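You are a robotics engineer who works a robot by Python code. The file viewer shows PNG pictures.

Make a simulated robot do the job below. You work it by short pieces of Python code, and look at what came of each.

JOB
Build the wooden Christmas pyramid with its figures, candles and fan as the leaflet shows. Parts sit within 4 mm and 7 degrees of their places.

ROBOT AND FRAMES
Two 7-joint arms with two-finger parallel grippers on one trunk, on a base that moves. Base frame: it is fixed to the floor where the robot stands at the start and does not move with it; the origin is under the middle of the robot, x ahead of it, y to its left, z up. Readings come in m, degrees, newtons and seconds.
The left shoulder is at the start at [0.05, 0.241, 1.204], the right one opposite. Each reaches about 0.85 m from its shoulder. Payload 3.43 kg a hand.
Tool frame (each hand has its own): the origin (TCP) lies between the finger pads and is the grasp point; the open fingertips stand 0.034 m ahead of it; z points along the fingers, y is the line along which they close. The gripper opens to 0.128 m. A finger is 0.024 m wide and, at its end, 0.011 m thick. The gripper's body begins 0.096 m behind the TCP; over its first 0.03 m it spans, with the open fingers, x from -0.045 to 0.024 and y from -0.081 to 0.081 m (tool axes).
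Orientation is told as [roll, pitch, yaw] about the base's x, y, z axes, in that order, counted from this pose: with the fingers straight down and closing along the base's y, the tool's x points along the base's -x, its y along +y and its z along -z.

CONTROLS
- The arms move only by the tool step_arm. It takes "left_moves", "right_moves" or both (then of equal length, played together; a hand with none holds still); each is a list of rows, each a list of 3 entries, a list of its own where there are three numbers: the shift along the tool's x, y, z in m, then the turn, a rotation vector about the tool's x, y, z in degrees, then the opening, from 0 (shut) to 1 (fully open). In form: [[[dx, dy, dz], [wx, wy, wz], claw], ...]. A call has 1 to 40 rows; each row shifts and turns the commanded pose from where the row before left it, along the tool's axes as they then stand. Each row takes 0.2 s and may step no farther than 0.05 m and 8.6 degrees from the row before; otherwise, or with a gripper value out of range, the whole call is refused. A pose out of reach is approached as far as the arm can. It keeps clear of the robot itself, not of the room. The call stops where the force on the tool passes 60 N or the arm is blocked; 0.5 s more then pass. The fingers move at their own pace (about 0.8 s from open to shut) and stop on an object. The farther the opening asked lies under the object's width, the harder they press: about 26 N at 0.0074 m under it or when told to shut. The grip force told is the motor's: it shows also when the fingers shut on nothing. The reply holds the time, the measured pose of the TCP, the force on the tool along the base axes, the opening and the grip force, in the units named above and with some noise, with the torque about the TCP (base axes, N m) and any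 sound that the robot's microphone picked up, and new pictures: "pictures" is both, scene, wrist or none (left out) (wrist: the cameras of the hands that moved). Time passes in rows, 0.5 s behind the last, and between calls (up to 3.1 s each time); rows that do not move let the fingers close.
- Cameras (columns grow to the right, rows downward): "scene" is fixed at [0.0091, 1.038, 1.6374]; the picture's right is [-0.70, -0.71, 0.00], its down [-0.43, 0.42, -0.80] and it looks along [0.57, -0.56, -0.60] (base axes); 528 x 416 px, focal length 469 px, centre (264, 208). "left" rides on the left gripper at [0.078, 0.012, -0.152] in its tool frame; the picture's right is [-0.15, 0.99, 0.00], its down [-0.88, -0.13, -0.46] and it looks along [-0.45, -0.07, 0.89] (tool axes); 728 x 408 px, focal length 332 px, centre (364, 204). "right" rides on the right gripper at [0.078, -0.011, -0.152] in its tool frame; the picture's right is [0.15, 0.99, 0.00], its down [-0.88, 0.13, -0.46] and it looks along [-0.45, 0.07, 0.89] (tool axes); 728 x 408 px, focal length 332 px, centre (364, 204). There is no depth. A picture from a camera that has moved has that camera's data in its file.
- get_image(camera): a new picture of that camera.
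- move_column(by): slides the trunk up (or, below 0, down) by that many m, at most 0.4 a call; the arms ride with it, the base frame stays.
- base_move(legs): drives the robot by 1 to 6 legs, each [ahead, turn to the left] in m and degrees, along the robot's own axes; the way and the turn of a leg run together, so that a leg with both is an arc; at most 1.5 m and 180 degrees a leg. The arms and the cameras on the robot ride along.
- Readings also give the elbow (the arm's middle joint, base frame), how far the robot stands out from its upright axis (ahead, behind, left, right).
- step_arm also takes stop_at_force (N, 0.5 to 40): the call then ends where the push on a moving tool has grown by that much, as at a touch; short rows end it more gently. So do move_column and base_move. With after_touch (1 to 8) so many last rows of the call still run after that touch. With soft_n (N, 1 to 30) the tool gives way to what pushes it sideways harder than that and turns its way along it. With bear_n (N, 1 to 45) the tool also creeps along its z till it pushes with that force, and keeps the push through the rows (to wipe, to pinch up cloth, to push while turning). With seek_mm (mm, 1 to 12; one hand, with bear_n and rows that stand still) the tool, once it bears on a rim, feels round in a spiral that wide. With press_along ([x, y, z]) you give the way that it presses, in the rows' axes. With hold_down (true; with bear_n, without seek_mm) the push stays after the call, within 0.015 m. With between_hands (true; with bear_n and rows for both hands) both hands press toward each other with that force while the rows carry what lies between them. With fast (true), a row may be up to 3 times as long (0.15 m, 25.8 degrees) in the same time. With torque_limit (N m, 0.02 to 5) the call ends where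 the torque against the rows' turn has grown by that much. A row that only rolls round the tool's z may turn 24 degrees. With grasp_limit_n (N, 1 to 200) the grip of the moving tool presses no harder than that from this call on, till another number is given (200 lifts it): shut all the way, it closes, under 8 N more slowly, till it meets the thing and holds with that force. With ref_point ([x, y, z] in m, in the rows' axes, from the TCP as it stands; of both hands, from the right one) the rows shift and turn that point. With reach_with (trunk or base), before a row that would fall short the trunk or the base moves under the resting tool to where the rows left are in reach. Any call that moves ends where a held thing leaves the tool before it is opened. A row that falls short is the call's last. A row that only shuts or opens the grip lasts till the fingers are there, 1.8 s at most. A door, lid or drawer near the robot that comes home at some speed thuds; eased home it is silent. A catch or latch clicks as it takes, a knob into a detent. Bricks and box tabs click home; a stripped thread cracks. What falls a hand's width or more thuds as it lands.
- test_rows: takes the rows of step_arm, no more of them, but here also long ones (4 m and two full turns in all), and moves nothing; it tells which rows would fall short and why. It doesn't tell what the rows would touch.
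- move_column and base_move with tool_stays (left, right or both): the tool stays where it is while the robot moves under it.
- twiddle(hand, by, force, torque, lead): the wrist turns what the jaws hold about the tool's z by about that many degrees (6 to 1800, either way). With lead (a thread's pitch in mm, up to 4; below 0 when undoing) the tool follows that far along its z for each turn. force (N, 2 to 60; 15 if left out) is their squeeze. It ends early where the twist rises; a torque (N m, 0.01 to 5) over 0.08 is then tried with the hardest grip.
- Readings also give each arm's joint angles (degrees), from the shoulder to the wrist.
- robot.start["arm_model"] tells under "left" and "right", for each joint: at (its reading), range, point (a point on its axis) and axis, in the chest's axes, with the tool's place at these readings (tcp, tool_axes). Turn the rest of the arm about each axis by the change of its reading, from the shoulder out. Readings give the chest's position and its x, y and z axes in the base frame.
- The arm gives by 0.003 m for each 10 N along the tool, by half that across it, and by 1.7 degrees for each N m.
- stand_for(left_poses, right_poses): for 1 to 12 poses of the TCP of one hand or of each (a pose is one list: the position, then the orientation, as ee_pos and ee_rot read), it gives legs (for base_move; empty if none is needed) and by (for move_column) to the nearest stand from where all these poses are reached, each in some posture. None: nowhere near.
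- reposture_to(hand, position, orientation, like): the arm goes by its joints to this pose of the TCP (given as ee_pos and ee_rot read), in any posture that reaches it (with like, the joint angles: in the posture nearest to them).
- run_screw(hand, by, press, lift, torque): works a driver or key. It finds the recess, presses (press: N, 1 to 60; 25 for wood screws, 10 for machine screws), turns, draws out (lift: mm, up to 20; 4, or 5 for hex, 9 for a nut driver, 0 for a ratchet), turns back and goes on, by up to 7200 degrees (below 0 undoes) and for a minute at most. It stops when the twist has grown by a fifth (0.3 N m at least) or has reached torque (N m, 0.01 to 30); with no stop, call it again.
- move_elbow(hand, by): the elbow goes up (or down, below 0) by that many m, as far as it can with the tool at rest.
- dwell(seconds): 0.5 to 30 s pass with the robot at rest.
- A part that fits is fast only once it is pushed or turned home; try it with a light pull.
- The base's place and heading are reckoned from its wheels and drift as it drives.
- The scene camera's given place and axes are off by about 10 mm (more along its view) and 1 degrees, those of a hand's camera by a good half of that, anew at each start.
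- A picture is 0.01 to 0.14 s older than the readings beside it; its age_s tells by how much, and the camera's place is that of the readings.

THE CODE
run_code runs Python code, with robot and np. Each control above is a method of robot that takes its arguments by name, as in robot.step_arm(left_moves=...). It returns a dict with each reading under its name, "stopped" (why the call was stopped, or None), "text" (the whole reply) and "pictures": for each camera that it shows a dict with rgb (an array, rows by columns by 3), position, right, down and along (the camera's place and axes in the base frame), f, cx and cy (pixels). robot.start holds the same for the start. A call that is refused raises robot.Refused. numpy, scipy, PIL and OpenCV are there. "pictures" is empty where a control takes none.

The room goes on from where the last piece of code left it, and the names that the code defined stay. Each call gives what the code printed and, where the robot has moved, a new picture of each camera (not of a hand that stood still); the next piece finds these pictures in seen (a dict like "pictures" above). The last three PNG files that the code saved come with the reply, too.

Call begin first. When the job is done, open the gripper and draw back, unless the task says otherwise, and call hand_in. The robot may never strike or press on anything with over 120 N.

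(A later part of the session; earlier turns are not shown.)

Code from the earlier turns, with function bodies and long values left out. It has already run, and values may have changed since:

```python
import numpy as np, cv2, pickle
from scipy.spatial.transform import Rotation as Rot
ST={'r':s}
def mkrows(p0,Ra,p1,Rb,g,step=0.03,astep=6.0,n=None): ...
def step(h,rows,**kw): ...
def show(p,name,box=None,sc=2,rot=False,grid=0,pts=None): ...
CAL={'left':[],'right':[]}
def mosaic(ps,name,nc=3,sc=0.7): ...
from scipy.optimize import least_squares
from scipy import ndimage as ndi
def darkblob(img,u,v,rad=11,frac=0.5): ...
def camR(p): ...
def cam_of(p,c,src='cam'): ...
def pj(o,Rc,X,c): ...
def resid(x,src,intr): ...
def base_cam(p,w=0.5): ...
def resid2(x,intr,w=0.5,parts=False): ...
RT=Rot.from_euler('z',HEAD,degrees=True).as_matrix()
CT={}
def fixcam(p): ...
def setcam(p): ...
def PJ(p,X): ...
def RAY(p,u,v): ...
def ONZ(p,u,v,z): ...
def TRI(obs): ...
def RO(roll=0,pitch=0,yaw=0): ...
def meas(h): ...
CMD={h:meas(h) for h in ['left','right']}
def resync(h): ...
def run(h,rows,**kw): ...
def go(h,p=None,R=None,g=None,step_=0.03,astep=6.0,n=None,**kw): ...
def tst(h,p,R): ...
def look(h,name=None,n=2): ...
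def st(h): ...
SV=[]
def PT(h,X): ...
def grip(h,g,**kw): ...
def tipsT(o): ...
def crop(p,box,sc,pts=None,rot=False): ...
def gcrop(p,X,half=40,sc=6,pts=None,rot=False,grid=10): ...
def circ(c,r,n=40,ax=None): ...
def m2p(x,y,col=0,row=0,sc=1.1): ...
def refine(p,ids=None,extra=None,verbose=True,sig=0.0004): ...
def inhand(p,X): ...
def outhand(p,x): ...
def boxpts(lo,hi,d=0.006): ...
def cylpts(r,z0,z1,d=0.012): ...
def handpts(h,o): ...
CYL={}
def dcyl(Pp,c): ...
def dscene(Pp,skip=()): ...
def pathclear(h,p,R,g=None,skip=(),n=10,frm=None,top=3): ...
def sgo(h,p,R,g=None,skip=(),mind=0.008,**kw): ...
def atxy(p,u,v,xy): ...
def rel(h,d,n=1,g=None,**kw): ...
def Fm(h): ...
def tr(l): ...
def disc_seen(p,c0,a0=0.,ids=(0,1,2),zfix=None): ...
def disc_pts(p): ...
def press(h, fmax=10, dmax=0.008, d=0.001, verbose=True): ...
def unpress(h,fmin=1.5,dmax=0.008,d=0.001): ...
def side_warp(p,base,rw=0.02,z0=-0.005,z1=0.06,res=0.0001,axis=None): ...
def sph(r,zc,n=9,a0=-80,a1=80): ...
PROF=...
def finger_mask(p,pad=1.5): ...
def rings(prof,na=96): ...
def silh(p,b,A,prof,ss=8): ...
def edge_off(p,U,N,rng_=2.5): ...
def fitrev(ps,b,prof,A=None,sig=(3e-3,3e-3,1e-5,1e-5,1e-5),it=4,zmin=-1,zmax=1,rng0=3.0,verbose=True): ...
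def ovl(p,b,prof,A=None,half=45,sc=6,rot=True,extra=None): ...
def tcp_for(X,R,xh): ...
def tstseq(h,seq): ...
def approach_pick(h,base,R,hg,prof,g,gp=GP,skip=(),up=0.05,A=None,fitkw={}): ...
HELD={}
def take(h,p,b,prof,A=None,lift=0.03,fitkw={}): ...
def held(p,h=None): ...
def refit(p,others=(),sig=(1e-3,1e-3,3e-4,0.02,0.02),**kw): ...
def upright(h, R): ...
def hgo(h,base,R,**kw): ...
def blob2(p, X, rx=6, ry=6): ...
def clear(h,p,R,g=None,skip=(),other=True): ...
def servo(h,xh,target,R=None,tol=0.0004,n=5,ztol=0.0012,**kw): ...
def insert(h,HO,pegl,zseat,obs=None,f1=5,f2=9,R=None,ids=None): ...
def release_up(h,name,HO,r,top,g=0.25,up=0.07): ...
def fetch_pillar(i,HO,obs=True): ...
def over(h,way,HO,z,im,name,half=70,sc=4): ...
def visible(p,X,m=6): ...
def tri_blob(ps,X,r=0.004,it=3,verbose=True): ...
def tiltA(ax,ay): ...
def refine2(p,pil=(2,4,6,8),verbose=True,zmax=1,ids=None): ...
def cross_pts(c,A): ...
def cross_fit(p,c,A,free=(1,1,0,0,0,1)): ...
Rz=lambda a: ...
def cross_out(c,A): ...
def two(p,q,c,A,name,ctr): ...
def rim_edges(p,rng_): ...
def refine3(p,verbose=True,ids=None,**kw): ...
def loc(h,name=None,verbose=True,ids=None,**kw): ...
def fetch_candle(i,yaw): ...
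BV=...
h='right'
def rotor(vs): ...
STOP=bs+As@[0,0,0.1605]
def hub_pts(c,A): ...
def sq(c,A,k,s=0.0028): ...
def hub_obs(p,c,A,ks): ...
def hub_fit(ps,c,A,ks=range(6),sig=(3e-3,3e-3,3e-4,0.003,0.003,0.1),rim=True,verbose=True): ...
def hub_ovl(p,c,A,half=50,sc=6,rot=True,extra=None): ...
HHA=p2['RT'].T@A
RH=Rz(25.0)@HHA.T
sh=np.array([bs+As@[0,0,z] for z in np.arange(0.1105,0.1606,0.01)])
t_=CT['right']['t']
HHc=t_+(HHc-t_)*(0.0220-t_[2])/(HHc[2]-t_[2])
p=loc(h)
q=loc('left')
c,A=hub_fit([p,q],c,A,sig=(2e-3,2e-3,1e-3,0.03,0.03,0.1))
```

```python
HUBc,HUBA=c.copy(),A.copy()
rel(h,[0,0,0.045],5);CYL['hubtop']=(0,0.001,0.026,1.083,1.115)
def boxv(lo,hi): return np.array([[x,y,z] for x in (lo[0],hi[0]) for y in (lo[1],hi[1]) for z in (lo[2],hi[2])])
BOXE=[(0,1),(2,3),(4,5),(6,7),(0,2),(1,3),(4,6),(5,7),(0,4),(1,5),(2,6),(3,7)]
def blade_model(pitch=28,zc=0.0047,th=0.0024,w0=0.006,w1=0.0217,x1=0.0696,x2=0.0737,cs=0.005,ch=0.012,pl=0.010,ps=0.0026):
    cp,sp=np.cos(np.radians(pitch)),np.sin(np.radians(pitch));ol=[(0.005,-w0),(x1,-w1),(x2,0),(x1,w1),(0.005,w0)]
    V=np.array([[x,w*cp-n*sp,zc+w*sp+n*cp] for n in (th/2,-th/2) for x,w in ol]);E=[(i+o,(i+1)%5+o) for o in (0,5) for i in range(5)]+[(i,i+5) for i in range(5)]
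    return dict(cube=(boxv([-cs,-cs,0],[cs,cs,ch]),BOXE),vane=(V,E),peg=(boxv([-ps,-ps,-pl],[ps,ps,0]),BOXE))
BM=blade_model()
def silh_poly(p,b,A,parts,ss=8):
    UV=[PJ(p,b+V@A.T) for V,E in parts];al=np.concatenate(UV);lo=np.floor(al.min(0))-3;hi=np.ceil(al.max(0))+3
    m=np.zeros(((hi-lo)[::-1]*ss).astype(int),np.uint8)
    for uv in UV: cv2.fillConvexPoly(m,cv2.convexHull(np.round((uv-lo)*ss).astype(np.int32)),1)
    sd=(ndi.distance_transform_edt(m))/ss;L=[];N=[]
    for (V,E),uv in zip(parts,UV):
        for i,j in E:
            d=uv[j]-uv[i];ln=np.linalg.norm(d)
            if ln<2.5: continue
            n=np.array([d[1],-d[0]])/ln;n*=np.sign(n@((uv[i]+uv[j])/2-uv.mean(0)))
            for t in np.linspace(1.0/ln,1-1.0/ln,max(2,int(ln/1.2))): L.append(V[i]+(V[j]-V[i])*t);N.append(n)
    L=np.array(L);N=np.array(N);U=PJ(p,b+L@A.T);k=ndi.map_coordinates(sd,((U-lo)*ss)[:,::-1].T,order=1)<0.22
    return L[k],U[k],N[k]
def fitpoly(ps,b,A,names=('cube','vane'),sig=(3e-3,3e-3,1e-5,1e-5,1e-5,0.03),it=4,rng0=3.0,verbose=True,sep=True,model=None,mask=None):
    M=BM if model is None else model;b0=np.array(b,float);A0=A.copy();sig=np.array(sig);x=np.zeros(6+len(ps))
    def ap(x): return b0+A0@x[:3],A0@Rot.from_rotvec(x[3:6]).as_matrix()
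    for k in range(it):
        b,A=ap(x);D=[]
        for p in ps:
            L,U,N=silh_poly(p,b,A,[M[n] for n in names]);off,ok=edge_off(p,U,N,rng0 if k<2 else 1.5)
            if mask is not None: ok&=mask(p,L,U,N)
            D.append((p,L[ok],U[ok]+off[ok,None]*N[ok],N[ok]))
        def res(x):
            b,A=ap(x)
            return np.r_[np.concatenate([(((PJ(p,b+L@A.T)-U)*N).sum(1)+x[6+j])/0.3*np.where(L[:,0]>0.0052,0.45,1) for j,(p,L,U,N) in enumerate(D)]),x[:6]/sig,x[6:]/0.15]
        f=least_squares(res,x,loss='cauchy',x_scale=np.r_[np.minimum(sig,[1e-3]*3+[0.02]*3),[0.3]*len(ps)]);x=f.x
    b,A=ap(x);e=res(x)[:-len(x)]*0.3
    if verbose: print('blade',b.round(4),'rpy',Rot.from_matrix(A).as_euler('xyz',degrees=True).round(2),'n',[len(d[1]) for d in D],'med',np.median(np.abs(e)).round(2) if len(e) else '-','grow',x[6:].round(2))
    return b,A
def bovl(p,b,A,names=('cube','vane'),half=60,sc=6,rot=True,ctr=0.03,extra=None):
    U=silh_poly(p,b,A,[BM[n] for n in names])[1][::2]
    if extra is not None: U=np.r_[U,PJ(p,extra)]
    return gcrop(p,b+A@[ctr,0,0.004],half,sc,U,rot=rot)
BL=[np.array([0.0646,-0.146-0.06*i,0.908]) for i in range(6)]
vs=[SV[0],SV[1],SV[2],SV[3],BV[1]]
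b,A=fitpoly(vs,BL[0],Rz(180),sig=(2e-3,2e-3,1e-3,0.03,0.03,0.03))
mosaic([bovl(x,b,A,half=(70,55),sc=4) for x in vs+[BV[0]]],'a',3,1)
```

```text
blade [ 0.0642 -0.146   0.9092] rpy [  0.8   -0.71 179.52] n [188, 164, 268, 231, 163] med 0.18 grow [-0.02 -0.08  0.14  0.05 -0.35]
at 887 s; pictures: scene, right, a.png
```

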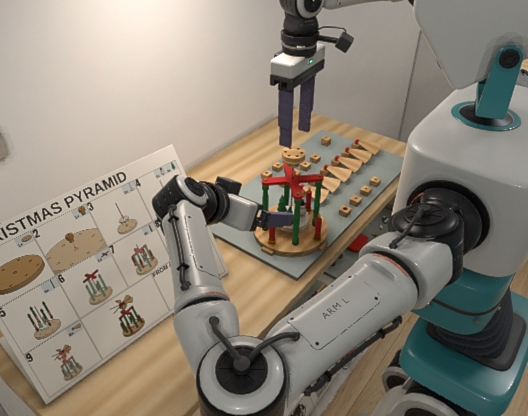

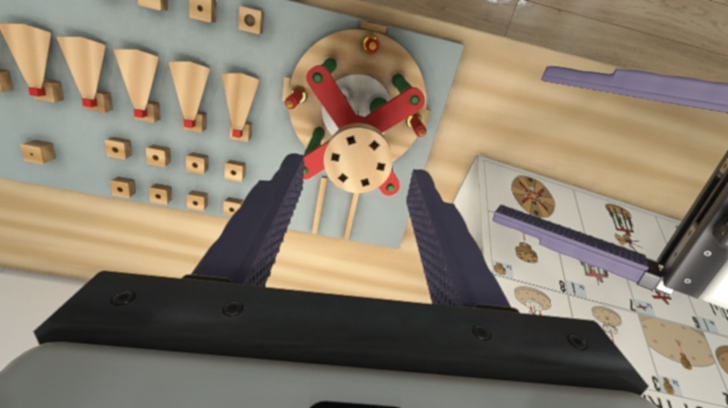

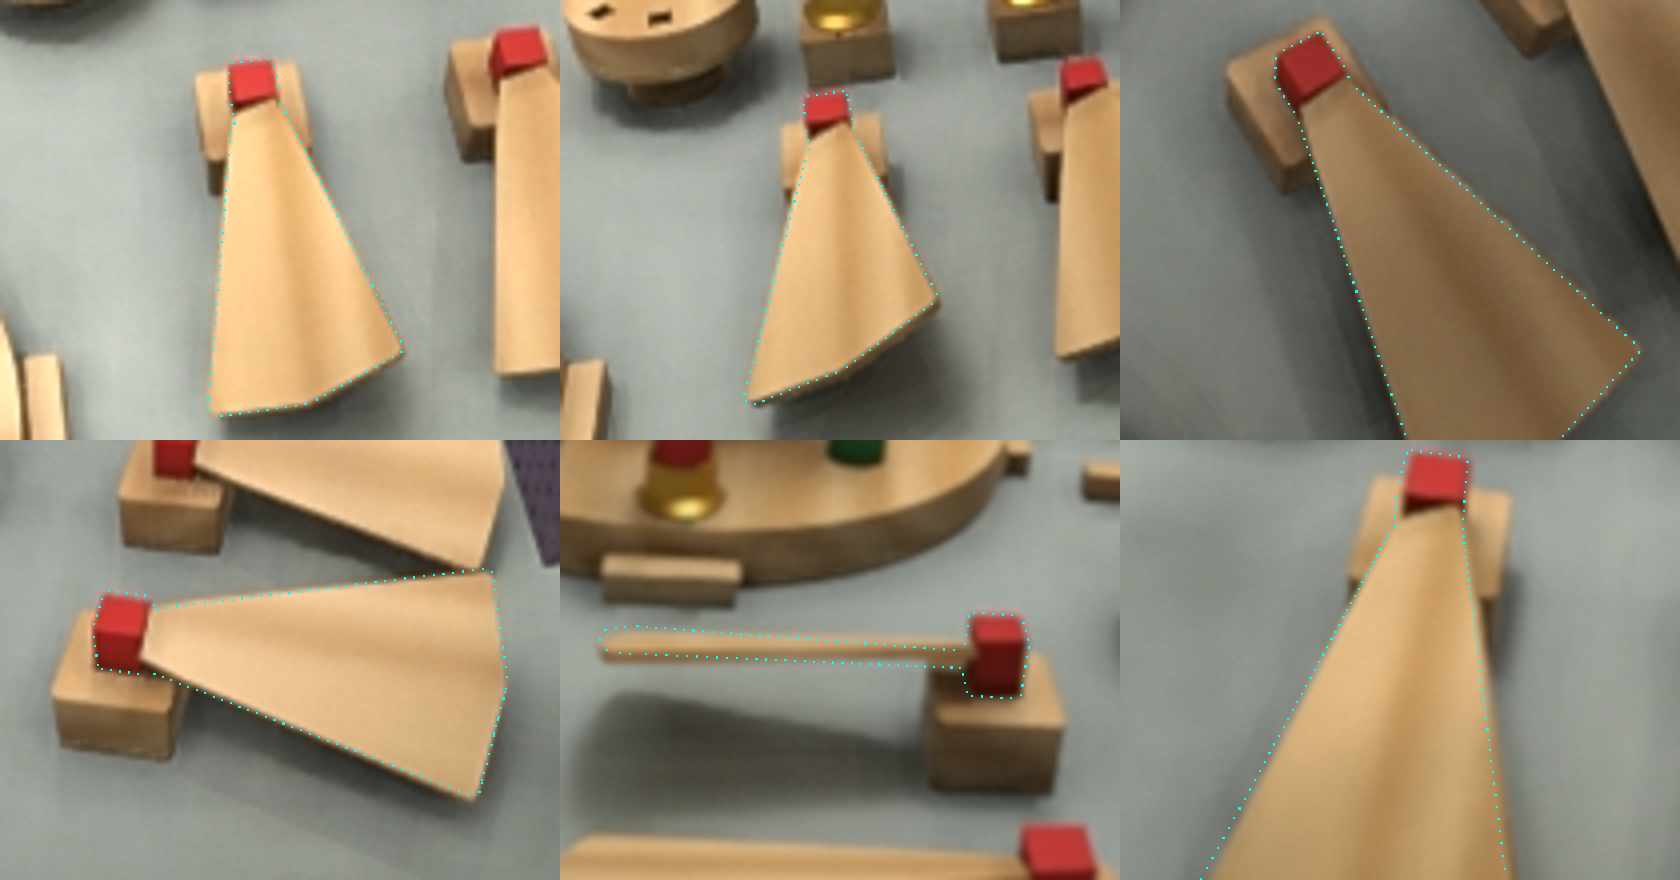

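```python
def edge_ids(L,parts):
    out=[]
    for X in L:
        best=None
        for k,(V,E) in enumerate(parts):
            for i,j in E:
                d=V[j]-V[i];t=np.clip((X-V[i])@d/(d@d),0,1);e=np.linalg.norm(V[i]+t*d-X)
                if best is None or e<best[0]: best=(e,k,i,j,t)
        out.append(best[1:])
    return np.array(out)
par=dict(pitch=28,zc=0.006,th=0.0024,w0=0.006,w1=0.0217,x1=0.0696,x2=0.0737,cs=0.005,ch=0.012);keys=list(par);s0=np.array([2,1e-3,4e-4,1e-3,1e-3,1e-3,1e-3,3e-4,6e-4]);p0_=np.array([par[k] for k in keys])
vs=[SV[0],SV[1],SV[2],SV[3],BV[1],BV[0],BV[2],CAL['left'][2]]
x=np.zeros(15+2*len(vs));x[4]=np.radians(1.2)
def unpack(x):
    M=blade_model(**dict(zip(keys,p0_+x[6:15]*s0)));return np.array([0.0643,-0.146,0.9082])+x[:3],Rz(180)@Rot.from_rotvec(x[3:6]).as_matrix(),M
for it in range(4):
    b,A,M=unpack(x);parts=[M['cube'],M['vane']];D=[]
    for j,p_ in enumerate(vs):
        L,U,N=silh_poly(p_,b,A,parts);U=U+x[15+2*j:17+2*j];off,ok=edge_off(p_,U,N,2.5 if it<2 else 1.5);D.append((p_,edge_ids(L[ok],parts),U[ok]+off[ok,None]*N[ok],N[ok]))
    def res(x):
        b,A,M=unpack(x);V=np.r_[M['cube'][0],M['vane'][0]];o=[]
        for j,(p_,I,U,N) in enumerate(D):
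            k=I[:,0].astype(int)*8;L=V[k+I[:,1].astype(int)]*(1-I[:,3:4])+V[k+I[:,2].astype(int)]*I[:,3:4]
            o.append(((PJ(p_,b+L@A.T)+x[15+2*j:17+2*j]-U)*N).sum(1)/0.3)
        return np.r_[np.concatenate(o),x[:6]/[2e-3,2e-3,2e-4,0.005,0.04,0.03],x[6:15],x[15:]/0.3]
    x=least_squares(res,x,loss='cauchy',x_scale=np.r_[[1e-3]*3,[0.02]*3,[1]*9,[0.3]*(2*len(vs))]).x
b,A,M=unpack(x);print(b,Rot.from_matrix(A).as_euler('xyz',degrees=True),dict(zip(keys,(p0_+x[6:15]*s0).round(4))),x[15:].round(2))
BPAR=dict(zip(keys,p0_+x[6:15]*s0));BM=blade_model(**BPAR)
mosaic([bovl(x_,b,A,half=(70,55),sc=4) for x_ in vs[:6]],'a',3,1)
```

```text
[ 0.0646 -0.1456  0.9082] [  -0.7158    2.1501 -179.9158] {'pitch': np.float64(27.3855), 'zc': np.float64(0.0072), 'th': np.float64(0.0016), 'w0': np.float64(0.0058), 'w1': np.float64(0.0221), 'x1': np.float64(0.0703), 'x2': np.float64(0.0745), 'cs': np.float64(0.0048), 'ch': np.float64(0.012)} [ 0.21  1.11 -0.09  2.2  -0.18  0.83  0.74  0.62 -0.14  0.67 -1.35  0.61  0.13 -0.06  0.1   1.29]
at 887 s; pictures: a.png
```

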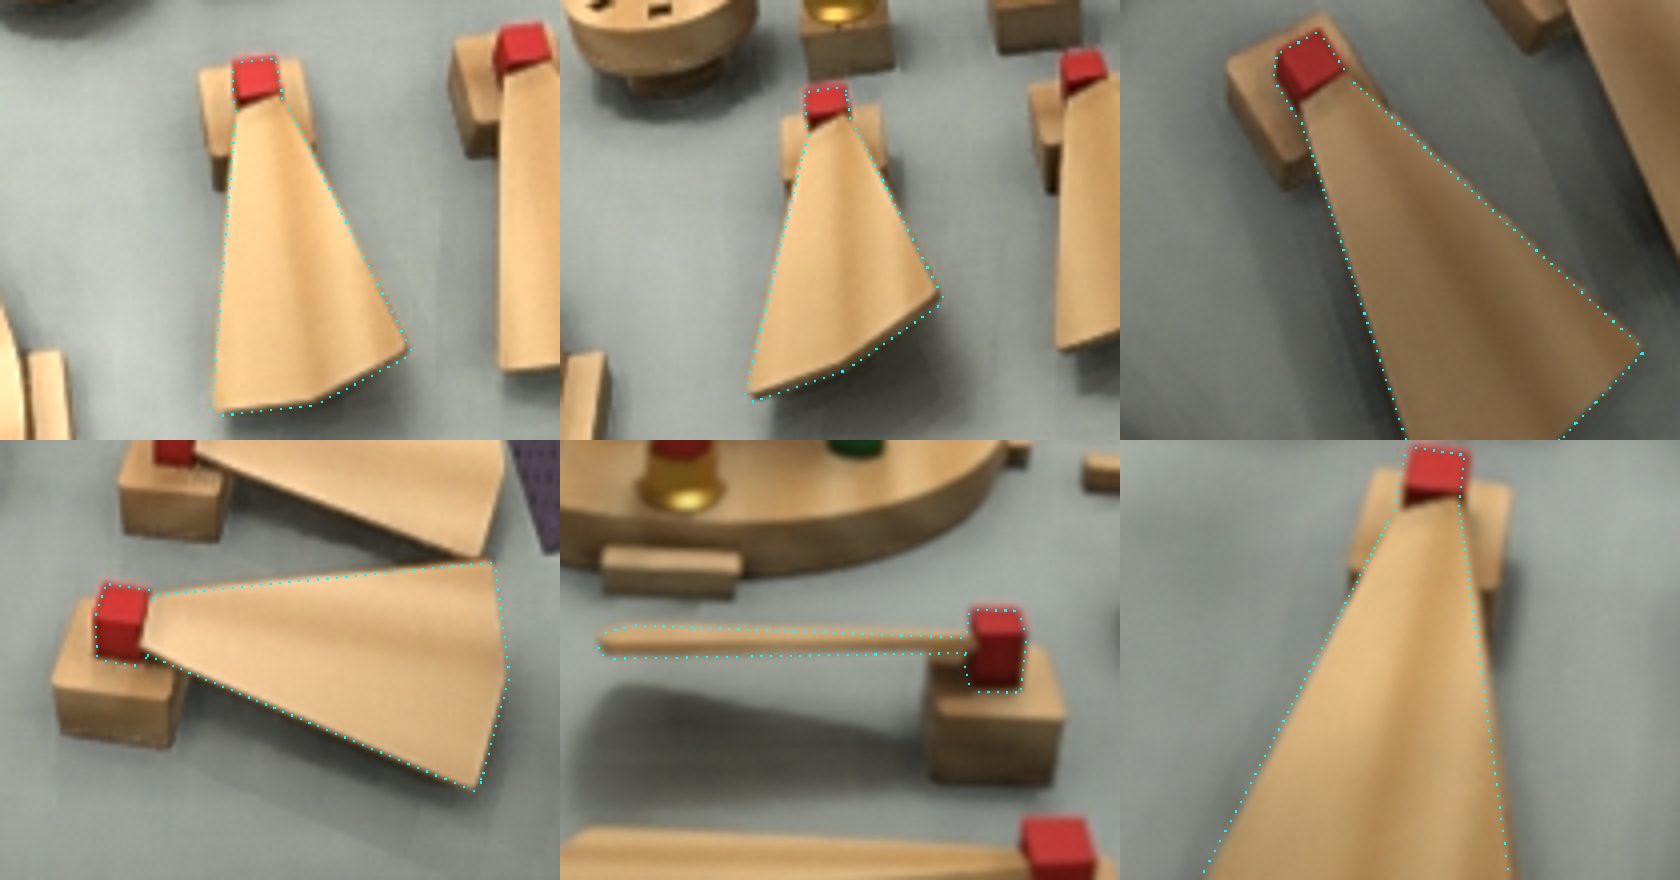

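```python
import inspect
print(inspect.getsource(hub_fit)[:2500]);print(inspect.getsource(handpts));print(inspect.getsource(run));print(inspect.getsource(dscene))
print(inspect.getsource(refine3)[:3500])
h='right'
pr=loc('right',verbose=False);pl=look('left')
HUBc,HUBA=hub_fit([pr,pl],HUBc,HUBA)
mosaic([pr,pl],'a',nc=1,sc=1.4)
sc_=robot.get_image(camera='scene')['pictures']['scene'];show(sc_,'b',sc=2)
```

```text
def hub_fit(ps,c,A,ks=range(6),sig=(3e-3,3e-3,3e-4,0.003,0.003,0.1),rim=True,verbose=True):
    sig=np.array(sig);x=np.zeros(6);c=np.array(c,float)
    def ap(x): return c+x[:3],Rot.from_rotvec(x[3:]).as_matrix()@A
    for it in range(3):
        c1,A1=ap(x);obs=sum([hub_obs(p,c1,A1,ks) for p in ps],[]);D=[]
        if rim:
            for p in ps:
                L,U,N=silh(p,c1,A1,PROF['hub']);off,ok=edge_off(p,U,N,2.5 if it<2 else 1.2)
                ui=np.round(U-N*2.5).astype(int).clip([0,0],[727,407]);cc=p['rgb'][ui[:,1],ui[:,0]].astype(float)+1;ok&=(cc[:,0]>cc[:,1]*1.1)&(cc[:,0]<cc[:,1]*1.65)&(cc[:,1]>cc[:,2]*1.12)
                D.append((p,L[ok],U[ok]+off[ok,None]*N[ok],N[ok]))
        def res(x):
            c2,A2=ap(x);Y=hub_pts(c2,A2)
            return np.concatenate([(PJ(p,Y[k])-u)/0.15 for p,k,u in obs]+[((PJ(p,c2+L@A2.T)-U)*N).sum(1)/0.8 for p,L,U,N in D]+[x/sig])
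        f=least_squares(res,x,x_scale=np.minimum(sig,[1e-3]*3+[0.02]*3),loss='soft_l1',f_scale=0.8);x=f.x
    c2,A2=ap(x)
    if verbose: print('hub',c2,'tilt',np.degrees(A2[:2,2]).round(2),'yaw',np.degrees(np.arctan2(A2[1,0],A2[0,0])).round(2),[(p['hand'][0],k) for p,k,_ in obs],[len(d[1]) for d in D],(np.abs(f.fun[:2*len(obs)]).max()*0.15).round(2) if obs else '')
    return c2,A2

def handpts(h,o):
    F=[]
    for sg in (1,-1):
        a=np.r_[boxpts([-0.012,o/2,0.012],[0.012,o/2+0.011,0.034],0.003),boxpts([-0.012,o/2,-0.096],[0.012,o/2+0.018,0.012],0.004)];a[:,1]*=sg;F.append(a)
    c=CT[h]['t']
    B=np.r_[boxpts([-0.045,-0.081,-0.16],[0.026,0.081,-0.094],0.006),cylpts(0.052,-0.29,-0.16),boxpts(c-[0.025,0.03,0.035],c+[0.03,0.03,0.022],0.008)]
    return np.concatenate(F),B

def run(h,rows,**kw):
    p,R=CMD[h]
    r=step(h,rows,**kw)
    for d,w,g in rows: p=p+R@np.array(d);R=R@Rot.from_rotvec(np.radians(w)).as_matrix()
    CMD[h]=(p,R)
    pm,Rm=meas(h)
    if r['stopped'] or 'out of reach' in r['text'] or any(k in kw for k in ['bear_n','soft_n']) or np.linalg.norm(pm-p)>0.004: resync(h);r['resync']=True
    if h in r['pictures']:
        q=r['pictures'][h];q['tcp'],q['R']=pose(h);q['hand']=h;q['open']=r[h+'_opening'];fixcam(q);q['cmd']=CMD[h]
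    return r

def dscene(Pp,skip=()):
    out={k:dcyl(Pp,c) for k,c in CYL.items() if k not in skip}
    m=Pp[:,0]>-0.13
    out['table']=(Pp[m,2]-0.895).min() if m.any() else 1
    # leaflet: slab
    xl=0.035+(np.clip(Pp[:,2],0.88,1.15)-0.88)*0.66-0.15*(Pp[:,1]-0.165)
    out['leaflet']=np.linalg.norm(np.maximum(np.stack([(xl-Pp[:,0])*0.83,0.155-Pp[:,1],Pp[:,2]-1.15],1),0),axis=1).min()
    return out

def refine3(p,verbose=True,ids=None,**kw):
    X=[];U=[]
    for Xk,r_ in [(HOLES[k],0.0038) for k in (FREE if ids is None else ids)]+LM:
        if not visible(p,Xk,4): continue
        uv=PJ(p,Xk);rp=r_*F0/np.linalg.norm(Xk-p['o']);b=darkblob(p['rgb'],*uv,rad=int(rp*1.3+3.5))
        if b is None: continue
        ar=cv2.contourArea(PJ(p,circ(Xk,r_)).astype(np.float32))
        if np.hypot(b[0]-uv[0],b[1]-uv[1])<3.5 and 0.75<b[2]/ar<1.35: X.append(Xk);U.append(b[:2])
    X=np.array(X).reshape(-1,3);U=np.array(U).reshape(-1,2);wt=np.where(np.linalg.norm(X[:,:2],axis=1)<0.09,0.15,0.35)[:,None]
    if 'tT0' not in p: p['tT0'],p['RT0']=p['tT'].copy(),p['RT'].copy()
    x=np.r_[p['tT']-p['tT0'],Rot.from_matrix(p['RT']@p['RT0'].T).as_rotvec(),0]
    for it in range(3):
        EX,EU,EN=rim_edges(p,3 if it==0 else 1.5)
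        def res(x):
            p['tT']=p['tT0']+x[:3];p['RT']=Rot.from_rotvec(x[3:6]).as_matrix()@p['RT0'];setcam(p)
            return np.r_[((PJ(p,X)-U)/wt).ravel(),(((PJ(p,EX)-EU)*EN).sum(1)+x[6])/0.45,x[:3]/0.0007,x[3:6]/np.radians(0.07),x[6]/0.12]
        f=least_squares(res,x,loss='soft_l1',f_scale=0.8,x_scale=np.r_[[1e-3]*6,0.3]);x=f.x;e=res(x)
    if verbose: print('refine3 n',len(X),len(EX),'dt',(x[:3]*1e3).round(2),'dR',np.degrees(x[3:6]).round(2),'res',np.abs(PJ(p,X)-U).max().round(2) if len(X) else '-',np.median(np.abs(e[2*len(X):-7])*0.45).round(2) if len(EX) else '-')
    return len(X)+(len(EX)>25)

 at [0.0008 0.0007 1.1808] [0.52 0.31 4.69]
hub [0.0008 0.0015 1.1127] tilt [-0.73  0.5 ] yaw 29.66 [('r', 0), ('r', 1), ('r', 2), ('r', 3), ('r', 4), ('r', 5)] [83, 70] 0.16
at 888 s; pictures: scene, a.png, b.png
```

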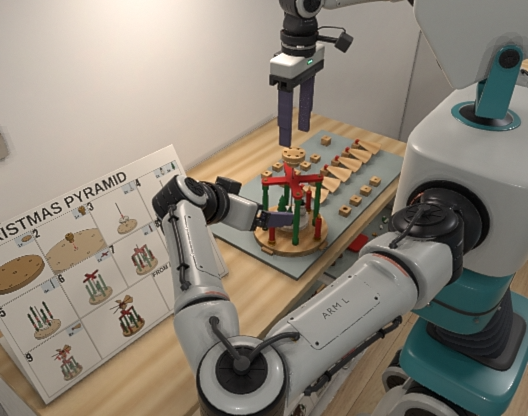

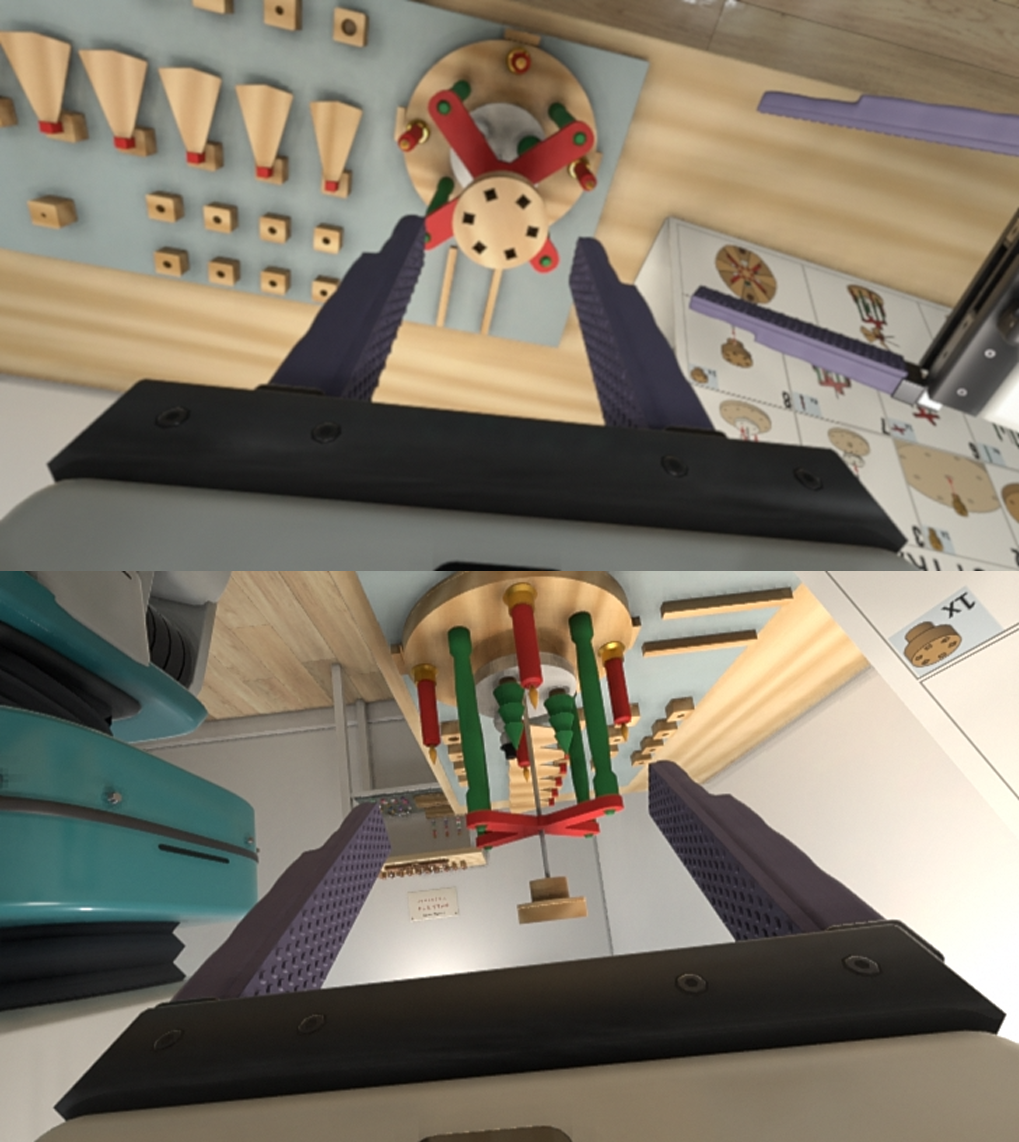

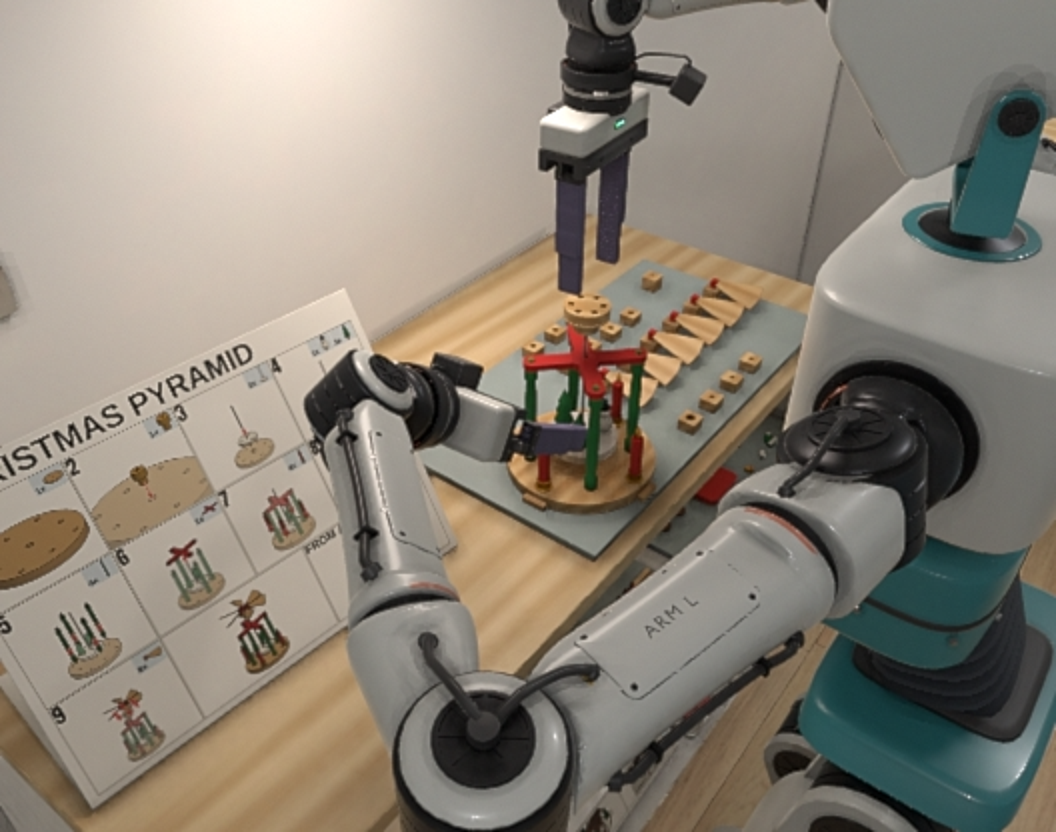

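```python
h='right'
for a in [-90,-85,-80,-30,30,90,150,210,250,260,270]:
    cr=np.array([0.009*np.cos(np.radians(a)),0.009*np.sin(np.radians(a)),1.165])
    seq=[]
    p0,R0_=CMD[h];rows=[];y0=4.7
    n_=int(abs(a-y0)/60)+1
    for t in np.linspace(0,1,n_+1)[1:]:
        R1=RO(0,0,y0+(a-y0)*t);rows+=mkrows(p0,R0_,cr,R1,0.2,0.045,8);p0,R0_=cr,R1
    print(a,robot.test_rows(right_moves=rows)['text'][:160])
sgo(h,[0.02,-0.05,1.2],RO(0,0,60),g=0.25)
sgo(h,[0.0726,-0.16,1.17],RO(0,0,140))
sgo(h,[0.0726,-0.15,1.12],RO(0,0,180))
sgo(h,[0.0726,-0.147,1.0],RO(0,0,180),mind=0.005)
p=loc(h);st(h);print(ST['r'].get('right_joints'))
b,A=fitpoly([p],BL[0],Rz(180)@Rot.from_euler('y',2,degrees=True).as_matrix())
mosaic([bovl(p,b,A,half=70,sc=6,rot=False)],'a',nc=1,sc=1)
```

```text
-90 every row is in reach
-85 every row is in reach
-80 every row is in reach
-30 every row is in reach
30 every row is in reach
90 every row is in reach
150 every row is in reach
210 every row is in reach
250 every row is in reach
260 right hand would fall short: row 35 (row 35: joint 6, 7 at its end (1 is at the shoulder); short by 0.002 m and 4.0 degrees; another posture of the arm reaches 
270 right hand would fall short: row 34, 35 (row 34: joint 6, 7 at its end (1 is at the shoulder); short by 0.001 m and 7.0 degrees; another posture of the arm reac
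refine3 n 0 70 dt [-0.24 -1.76  0.29] dR [0.01 0.04 0.01] res - 0.08
 at [ 0.0738 -0.1462  1.0013] [   0.04    0.   -179.92]
right T [ 0.074  -0.1455  1.0004] rpy [   0.    0. -180.] F [-0.2 -0.1 -0.1] M [ 0.02 -0.03  0.  ] open 0.0323 gf 0.0
None
blade [ 0.0641 -0.1462  0.908 ] rpy [ -0.     2.   179.93] n [184] med 0.06 grow [0.09]
at 897 s; pictures: scene, right, a.png
```

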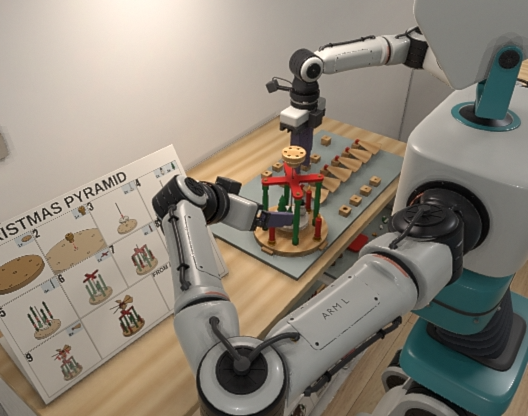

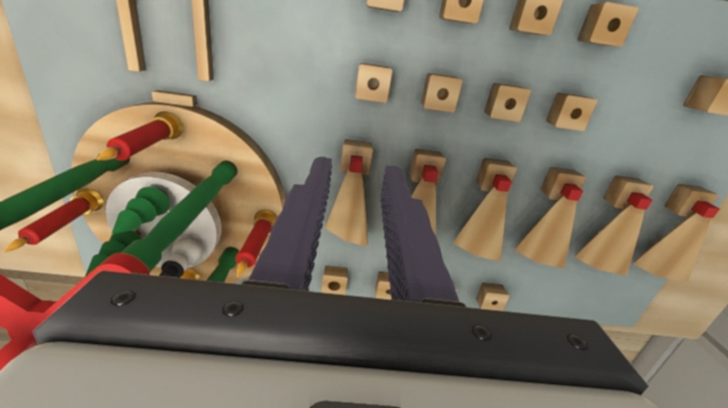

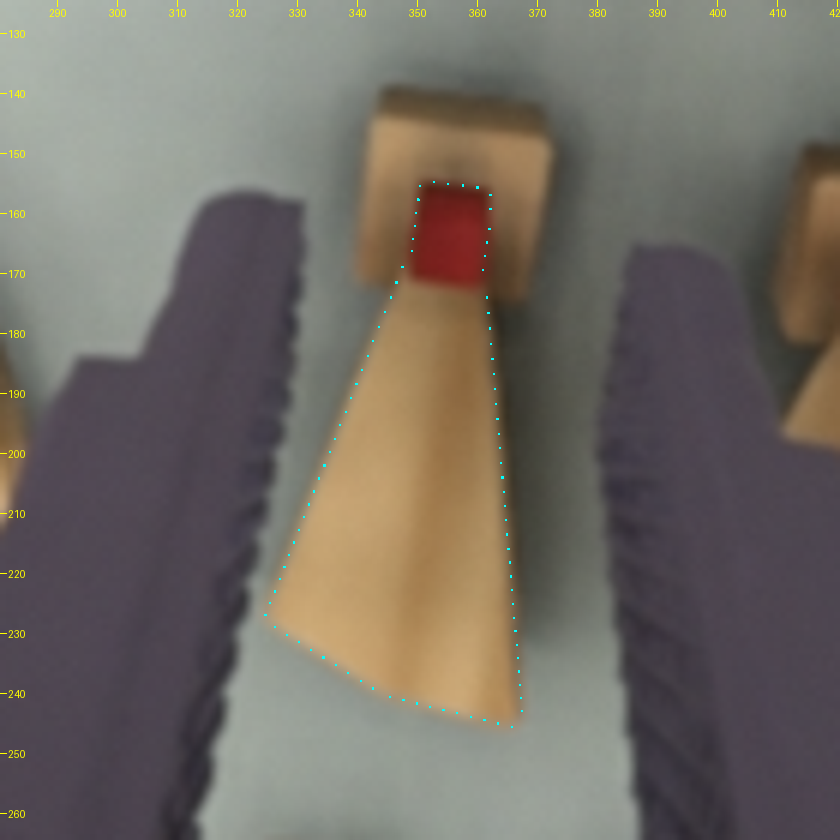

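```python
DROOP=Rot.from_euler('y',2,degrees=True).as_matrix()
GPB=np.array([-0.008,0,0.034])
def blade_down(i,d=0.0045,g=0.2,b=None,A=None):
    b=BL[i].copy() if b is None else b;A=Rz(180)@DROOP if A is None else A
    R=RO(0,0,180)
    tgt=lambda b:b+[0,0,0.012-d]
    sgo(h,tcp_for(tgt(b),R,GPB)+[0,0,0.012],R,g=g,skip=('bl%d'%i,),mind=0.003,step_=0.01)
    p=loc(h,verbose=True);b,A=fitpoly([p],b,A)
    yaw=np.degrees(np.arctan2(A[1,0],A[0,0]));R=RO(0,0,yaw)
    go(h,tcp_for(tgt(b),R,GPB)+[0,0,0.003],R,step_=0.004)
    for k in range(4):
        p=loc(h,verbose=True);b,A=fitpoly([p],b,A)
        e=tgt(b)-outhand(p,GPB);eh=e@p['RT'];print('  err in hand',(eh*1e3).round(2))
        if abs(eh[1])<0.0004 and abs(eh[0])<0.0006 and abs(eh[2])<0.0006: break
        if k<3:
            dd=e*np.where(np.abs(e)<0.0025,0.7,0.9)
            if np.linalg.norm(dd)<0.0006: dd*=0.0006/np.linalg.norm(dd)
            rel(h,dd)
    return p,b,A
p,b,A=blade_down(0,b=b,A=A);st(h)
def fing(p):
    o=p['open']/2
    return outhand(p,np.array([[x,s*o,0.034] for s in (1,-1) for x in np.linspace(-0.012,0.012,13)]))
mosaic([bovl(p,b,A,half=60,sc=7,rot=False,ctr=0.01,extra=fing(p))],'b',nc=1,sc=1)
```

```text
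Traceback (most recent call last):
  File "code105", line 21, in <module>
    p,b,A=blade_down(0,b=b,A=A);st(h)
          ~~~~~~~~~~^^^^^^^^^^^
  File "code105", line 8, in blade_down
    sgo(h,tcp_for(tgt(b),R,GPB)+[0,0,0.012],R,g=g,skip=('bl%d'%i,),mind=0.003,step_=0.01)
    ~~~^^^^^^^^^^^^^^^^^^^^^^^^^^^^^^^^^^^^^^^^^^^^^^^^^^^^^^^^^^^^^^^^^^^^^^^^^^^^^^^^^^
  File "code27", line 47, in sgo
    if c[0][1]<mind: raise Exception('too close %s'%c)
                     ^^^^^^^^^^^^^^^^^^^^^^^^^^^^^^^^^
Exception: too close [('bl1', -0.0005), ('x30', 0.0139), ('P8', 0.0147)]
at 897 s; pictures: none, as the robot has not moved
```

```python
for i in range(6):
    y=BL[i][1];CYL['bl%d'%i]=(0.0646,y,0.016,0.89,0.921);CYL['bv%d'%i]=(0.035,y,0.018,0.89,0.924);CYL['bw%d'%i]=(0.005,y,0.026,0.89,0.927)
def bskip(i): return ('bl%d'%i,'bv%d'%i,'bw%d'%i)
def blade_down(i,d=0.0045,g=0.2,b=None,A=None):
    b=BL[i].copy() if b is None else b;A=Rz(180)@DROOP if A is None else A
    R=RO(0,0,180)
    tgt=lambda b:b+[0,0,0.012-d]
    sgo(h,tcp_for(tgt(b),R,GPB)+[0,0,0.012],R,g=g,skip=bskip(i),mind=0.003,step_=0.01)
    p=loc(h,verbose=True);b,A=fitpoly([p],b,A)
    yaw=np.degrees(np.arctan2(A[1,0],A[0,0]));R=RO(0,0,yaw)
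    go(h,tcp_for(tgt(b),R,GPB)+[0,0,0.003],R,step_=0.004)
    for k in range(4):
        p=loc(h,verbose=True);b,A=fitpoly([p],b,A)
        e=tgt(b)-outhand(p,GPB);eh=e@p['RT'];print('  err in hand',(eh*1e3).round(2))
        if abs(eh[1])<0.0004 and abs(eh[0])<0.0006 and abs(eh[2])<0.0006: break
        if k<3:
            dd=e*np.where(np.abs(e)<0.0025,0.7,0.9)
            if np.linalg.norm(dd)<0.0006: dd*=0.0006/np.linalg.norm(dd)
            rel(h,dd)
    return p,b,A
p,b,A=blade_down(0,b=b,A=A);st(h)
def fing(p):
    o=p['open']/2
    return outhand(p,np.array([[x,s*o,0.034] for s in (1,-1) for x in np.linspace(-0.012,0.012,13)]))
mosaic([bovl(p,b,A,half=60,sc=7,rot=False,ctr=0.01,extra=fing(p))],'b',nc=1,sc=1)
```

```text
refine3 n 0 64 dt [ 0.55 -2.21  0.13] dR [ 0.01  0.   -0.  ] res - 0.08
 at [ 0.0717 -0.1462  0.9609] [  -0.     -0.03 -179.92]
blade [ 0.0642 -0.146   0.908 ] rpy [   0.      2.   -179.97] n [159] med 0.06 grow [0.2]
refine3 n 0 62 dt [ 1.39 -2.56 -0.46] dR [-0.01  0.   -0.01] res - 0.08
 at [ 0.0721 -0.1462  0.9524] [   0.06   -0.02 -179.9 ]
blade [ 0.0641 -0.1463  0.908 ] rpy [ -0.     2.   179.93] n [165] med 0.08 grow [0.22]
  err in hand [0.   0.13 2.96]
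refine3 n 0 61 dt [ 0.31 -1.49 -1.78] dR [-0.02  0.   -0.  ] res - 0.07
 at [ 0.0722 -0.1462  0.9497] [   0.02    0.   -179.94]
blade [ 0.0641 -0.1462  0.908 ] rpy [ -0.     2.   179.97] n [153] med 0.07 grow [0.21]
  err in hand [-0.07  0.02  0.26]
right T [ 0.0725 -0.1454  0.9514] rpy [   0.    0. -180.] F [ 0.4  0.2 -0.2] M [ 0.02 -0.   -0.02] open 0.0254 gf 0.1
at 902 s; pictures: scene, right, b.png
```

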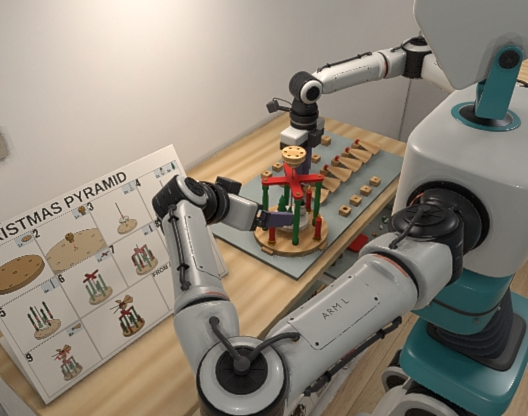

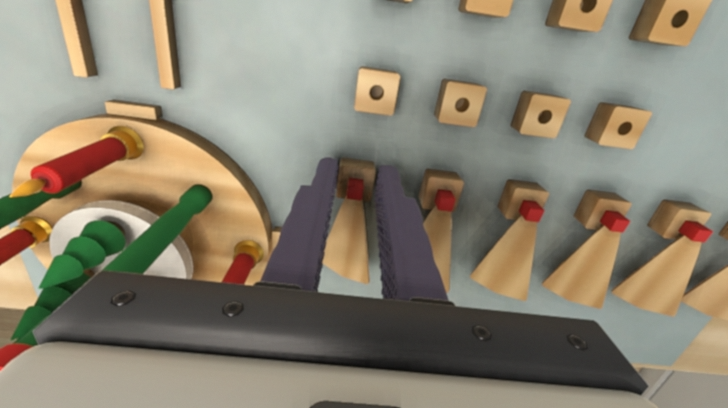

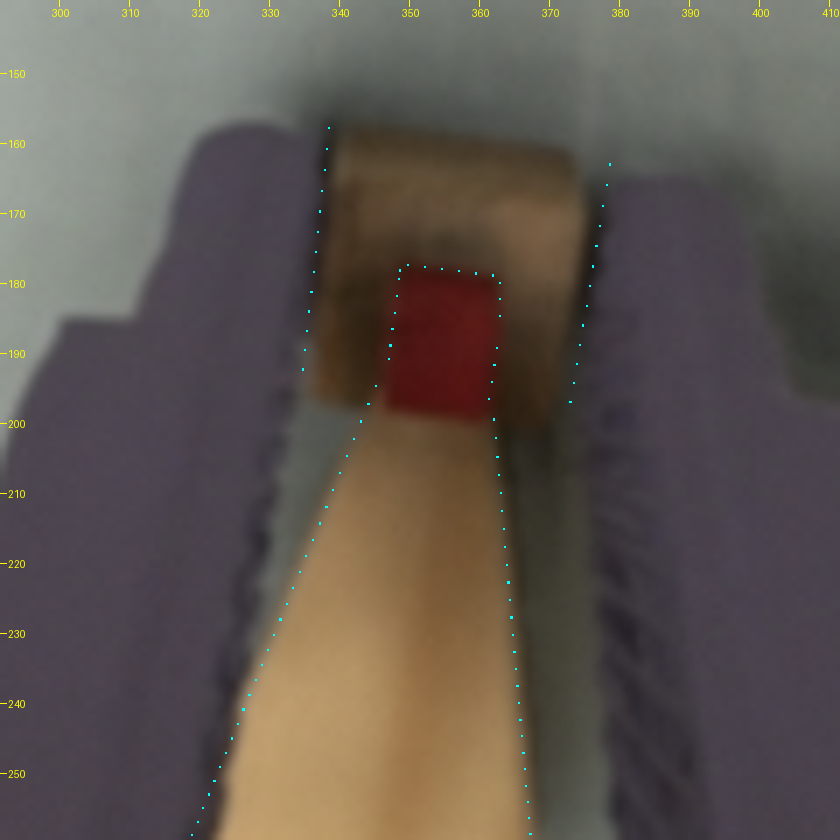

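```python
def blade_take(p,b,A,lift=0.035):
    bh=inhand(p,b);Ah=p['RT'].T@A
    grip(h,0.0);st(h);p1=look(h)
    for dz in [0.003,0.009]:
        rel(h,[0,0,dz],3);F=RT.T@ST['r'][h+'_wrist_force'];print('force',F.round(1))
    rel(h,[0,0,lift-0.012],4);st(h);p2=loc(h,verbose=False)
    HELD[h]=dict(b=bh,A=Ah,prof=None)
    return p1,p2
p1,p2=blade_take(p,b,A)
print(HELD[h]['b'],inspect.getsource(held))
bb,AA=held(p2)
b2,A2=fitpoly([p2],bb,AA,sig=(1e-3,1e-3,3e-4,0.01,0.02,0.03))
print(inhand(p2,b2))
mosaic([bovl(p1,*held(p1),half=60,sc=6,rot=False,ctr=0.01),bovl(p2,b2,A2,names=('cube','vane','peg'),half=60,sc=6,rot=False,ctr=0.01)],'c',nc=2,sc=1)
```

```text
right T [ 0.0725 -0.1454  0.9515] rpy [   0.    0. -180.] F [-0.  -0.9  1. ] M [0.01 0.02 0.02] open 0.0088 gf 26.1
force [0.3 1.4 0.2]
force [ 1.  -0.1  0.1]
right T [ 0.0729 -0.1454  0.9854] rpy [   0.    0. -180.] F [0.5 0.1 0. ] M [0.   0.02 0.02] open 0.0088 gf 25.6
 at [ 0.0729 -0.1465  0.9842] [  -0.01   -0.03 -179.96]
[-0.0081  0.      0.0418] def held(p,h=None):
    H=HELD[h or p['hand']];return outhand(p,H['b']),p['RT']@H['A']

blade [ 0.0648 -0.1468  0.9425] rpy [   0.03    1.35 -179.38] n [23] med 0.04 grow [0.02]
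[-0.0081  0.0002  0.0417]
at 907 s; pictures: scene, right, c.png
```

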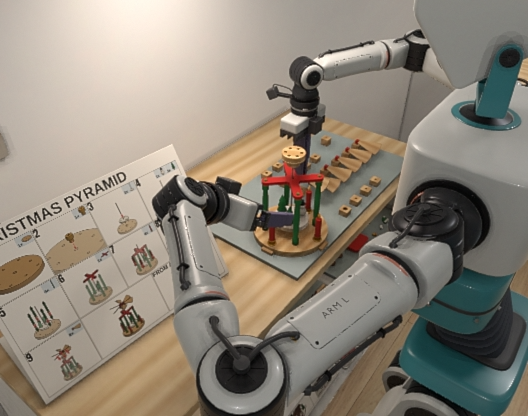

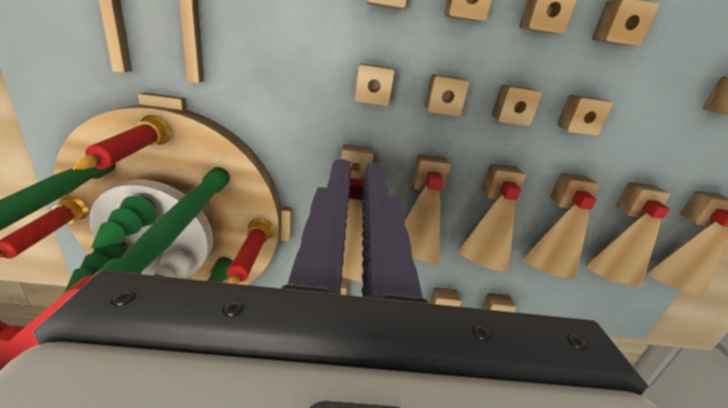

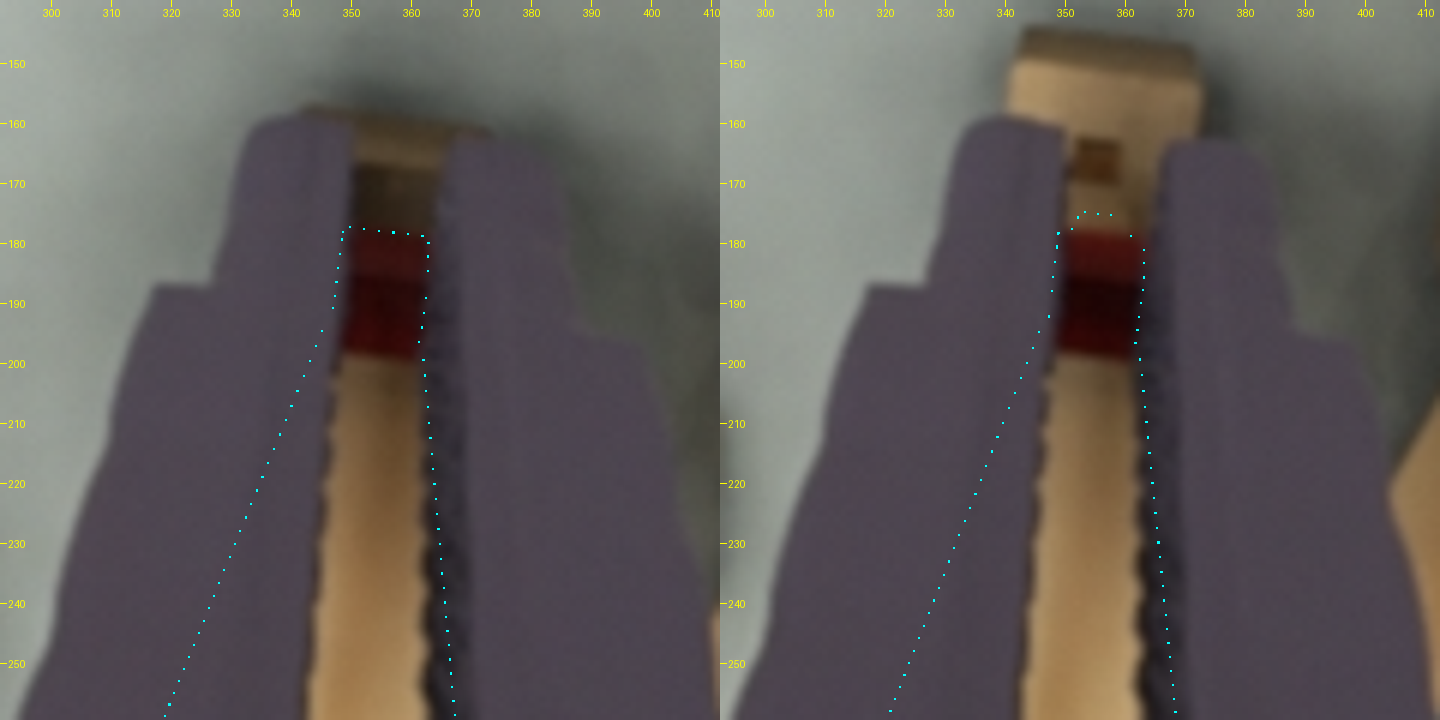

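```python
for k in bskip(0): CYL.pop(k,None)
CYL['blk0']=(0.0646,-0.146,0.016,0.89,0.908)
sgo('left',CMD['left'][0]+[0.005,-0.02,0.035],CMD['left'][1])
sgo(h,[0.0729,-0.147,1.2],RO(0,0,180))
sgo(h,[-0.009,0.0,1.2],RO(0,0,180))
sgo(h,[-0.009,0.0,1.187],RO(0,0,180))
pr=loc(h);pl=loc('left')
HUBc,HUBA=hub_fit([pr,pl],HUBc,HUBA)
bb,AA=held(pr);print(bb)
mosaic([pr,pl],'a',nc=1,sc=1.2)
mosaic([bovl(pl,bb,AA,names=('cube','vane','peg'),half=(70,45),sc=9,rot=True,ctr=0.02)],'b',nc=1,sc=1)
```

```text
refine3 n 4 97 dt [-1.54 -1.73  0.29] dR [-0.07  0.03  0.02] res 0.44 0.04
 at [-0.0087 -0.0009  1.1886] [  -0.45    0.06 -179.96]
refine3 n 0 14 dt [-0.51 -0.54  1.09] dR [-0.04  0.03 -0.01] res - 0.23
 at [-0.0203  0.1492  1.1152] [  0.21 -54.74 -85.34]
hub [-0.0003  0.0017  1.1146] tilt [-0.99  0.12] yaw 29.75 [('r', 0), ('r', 1), ('r', 4), ('r', 5)] [77, 89] 0.22
[-0.0167 -0.0006  1.1468]
at 913 s; pictures: scene, right, left, a.png, b.png
```

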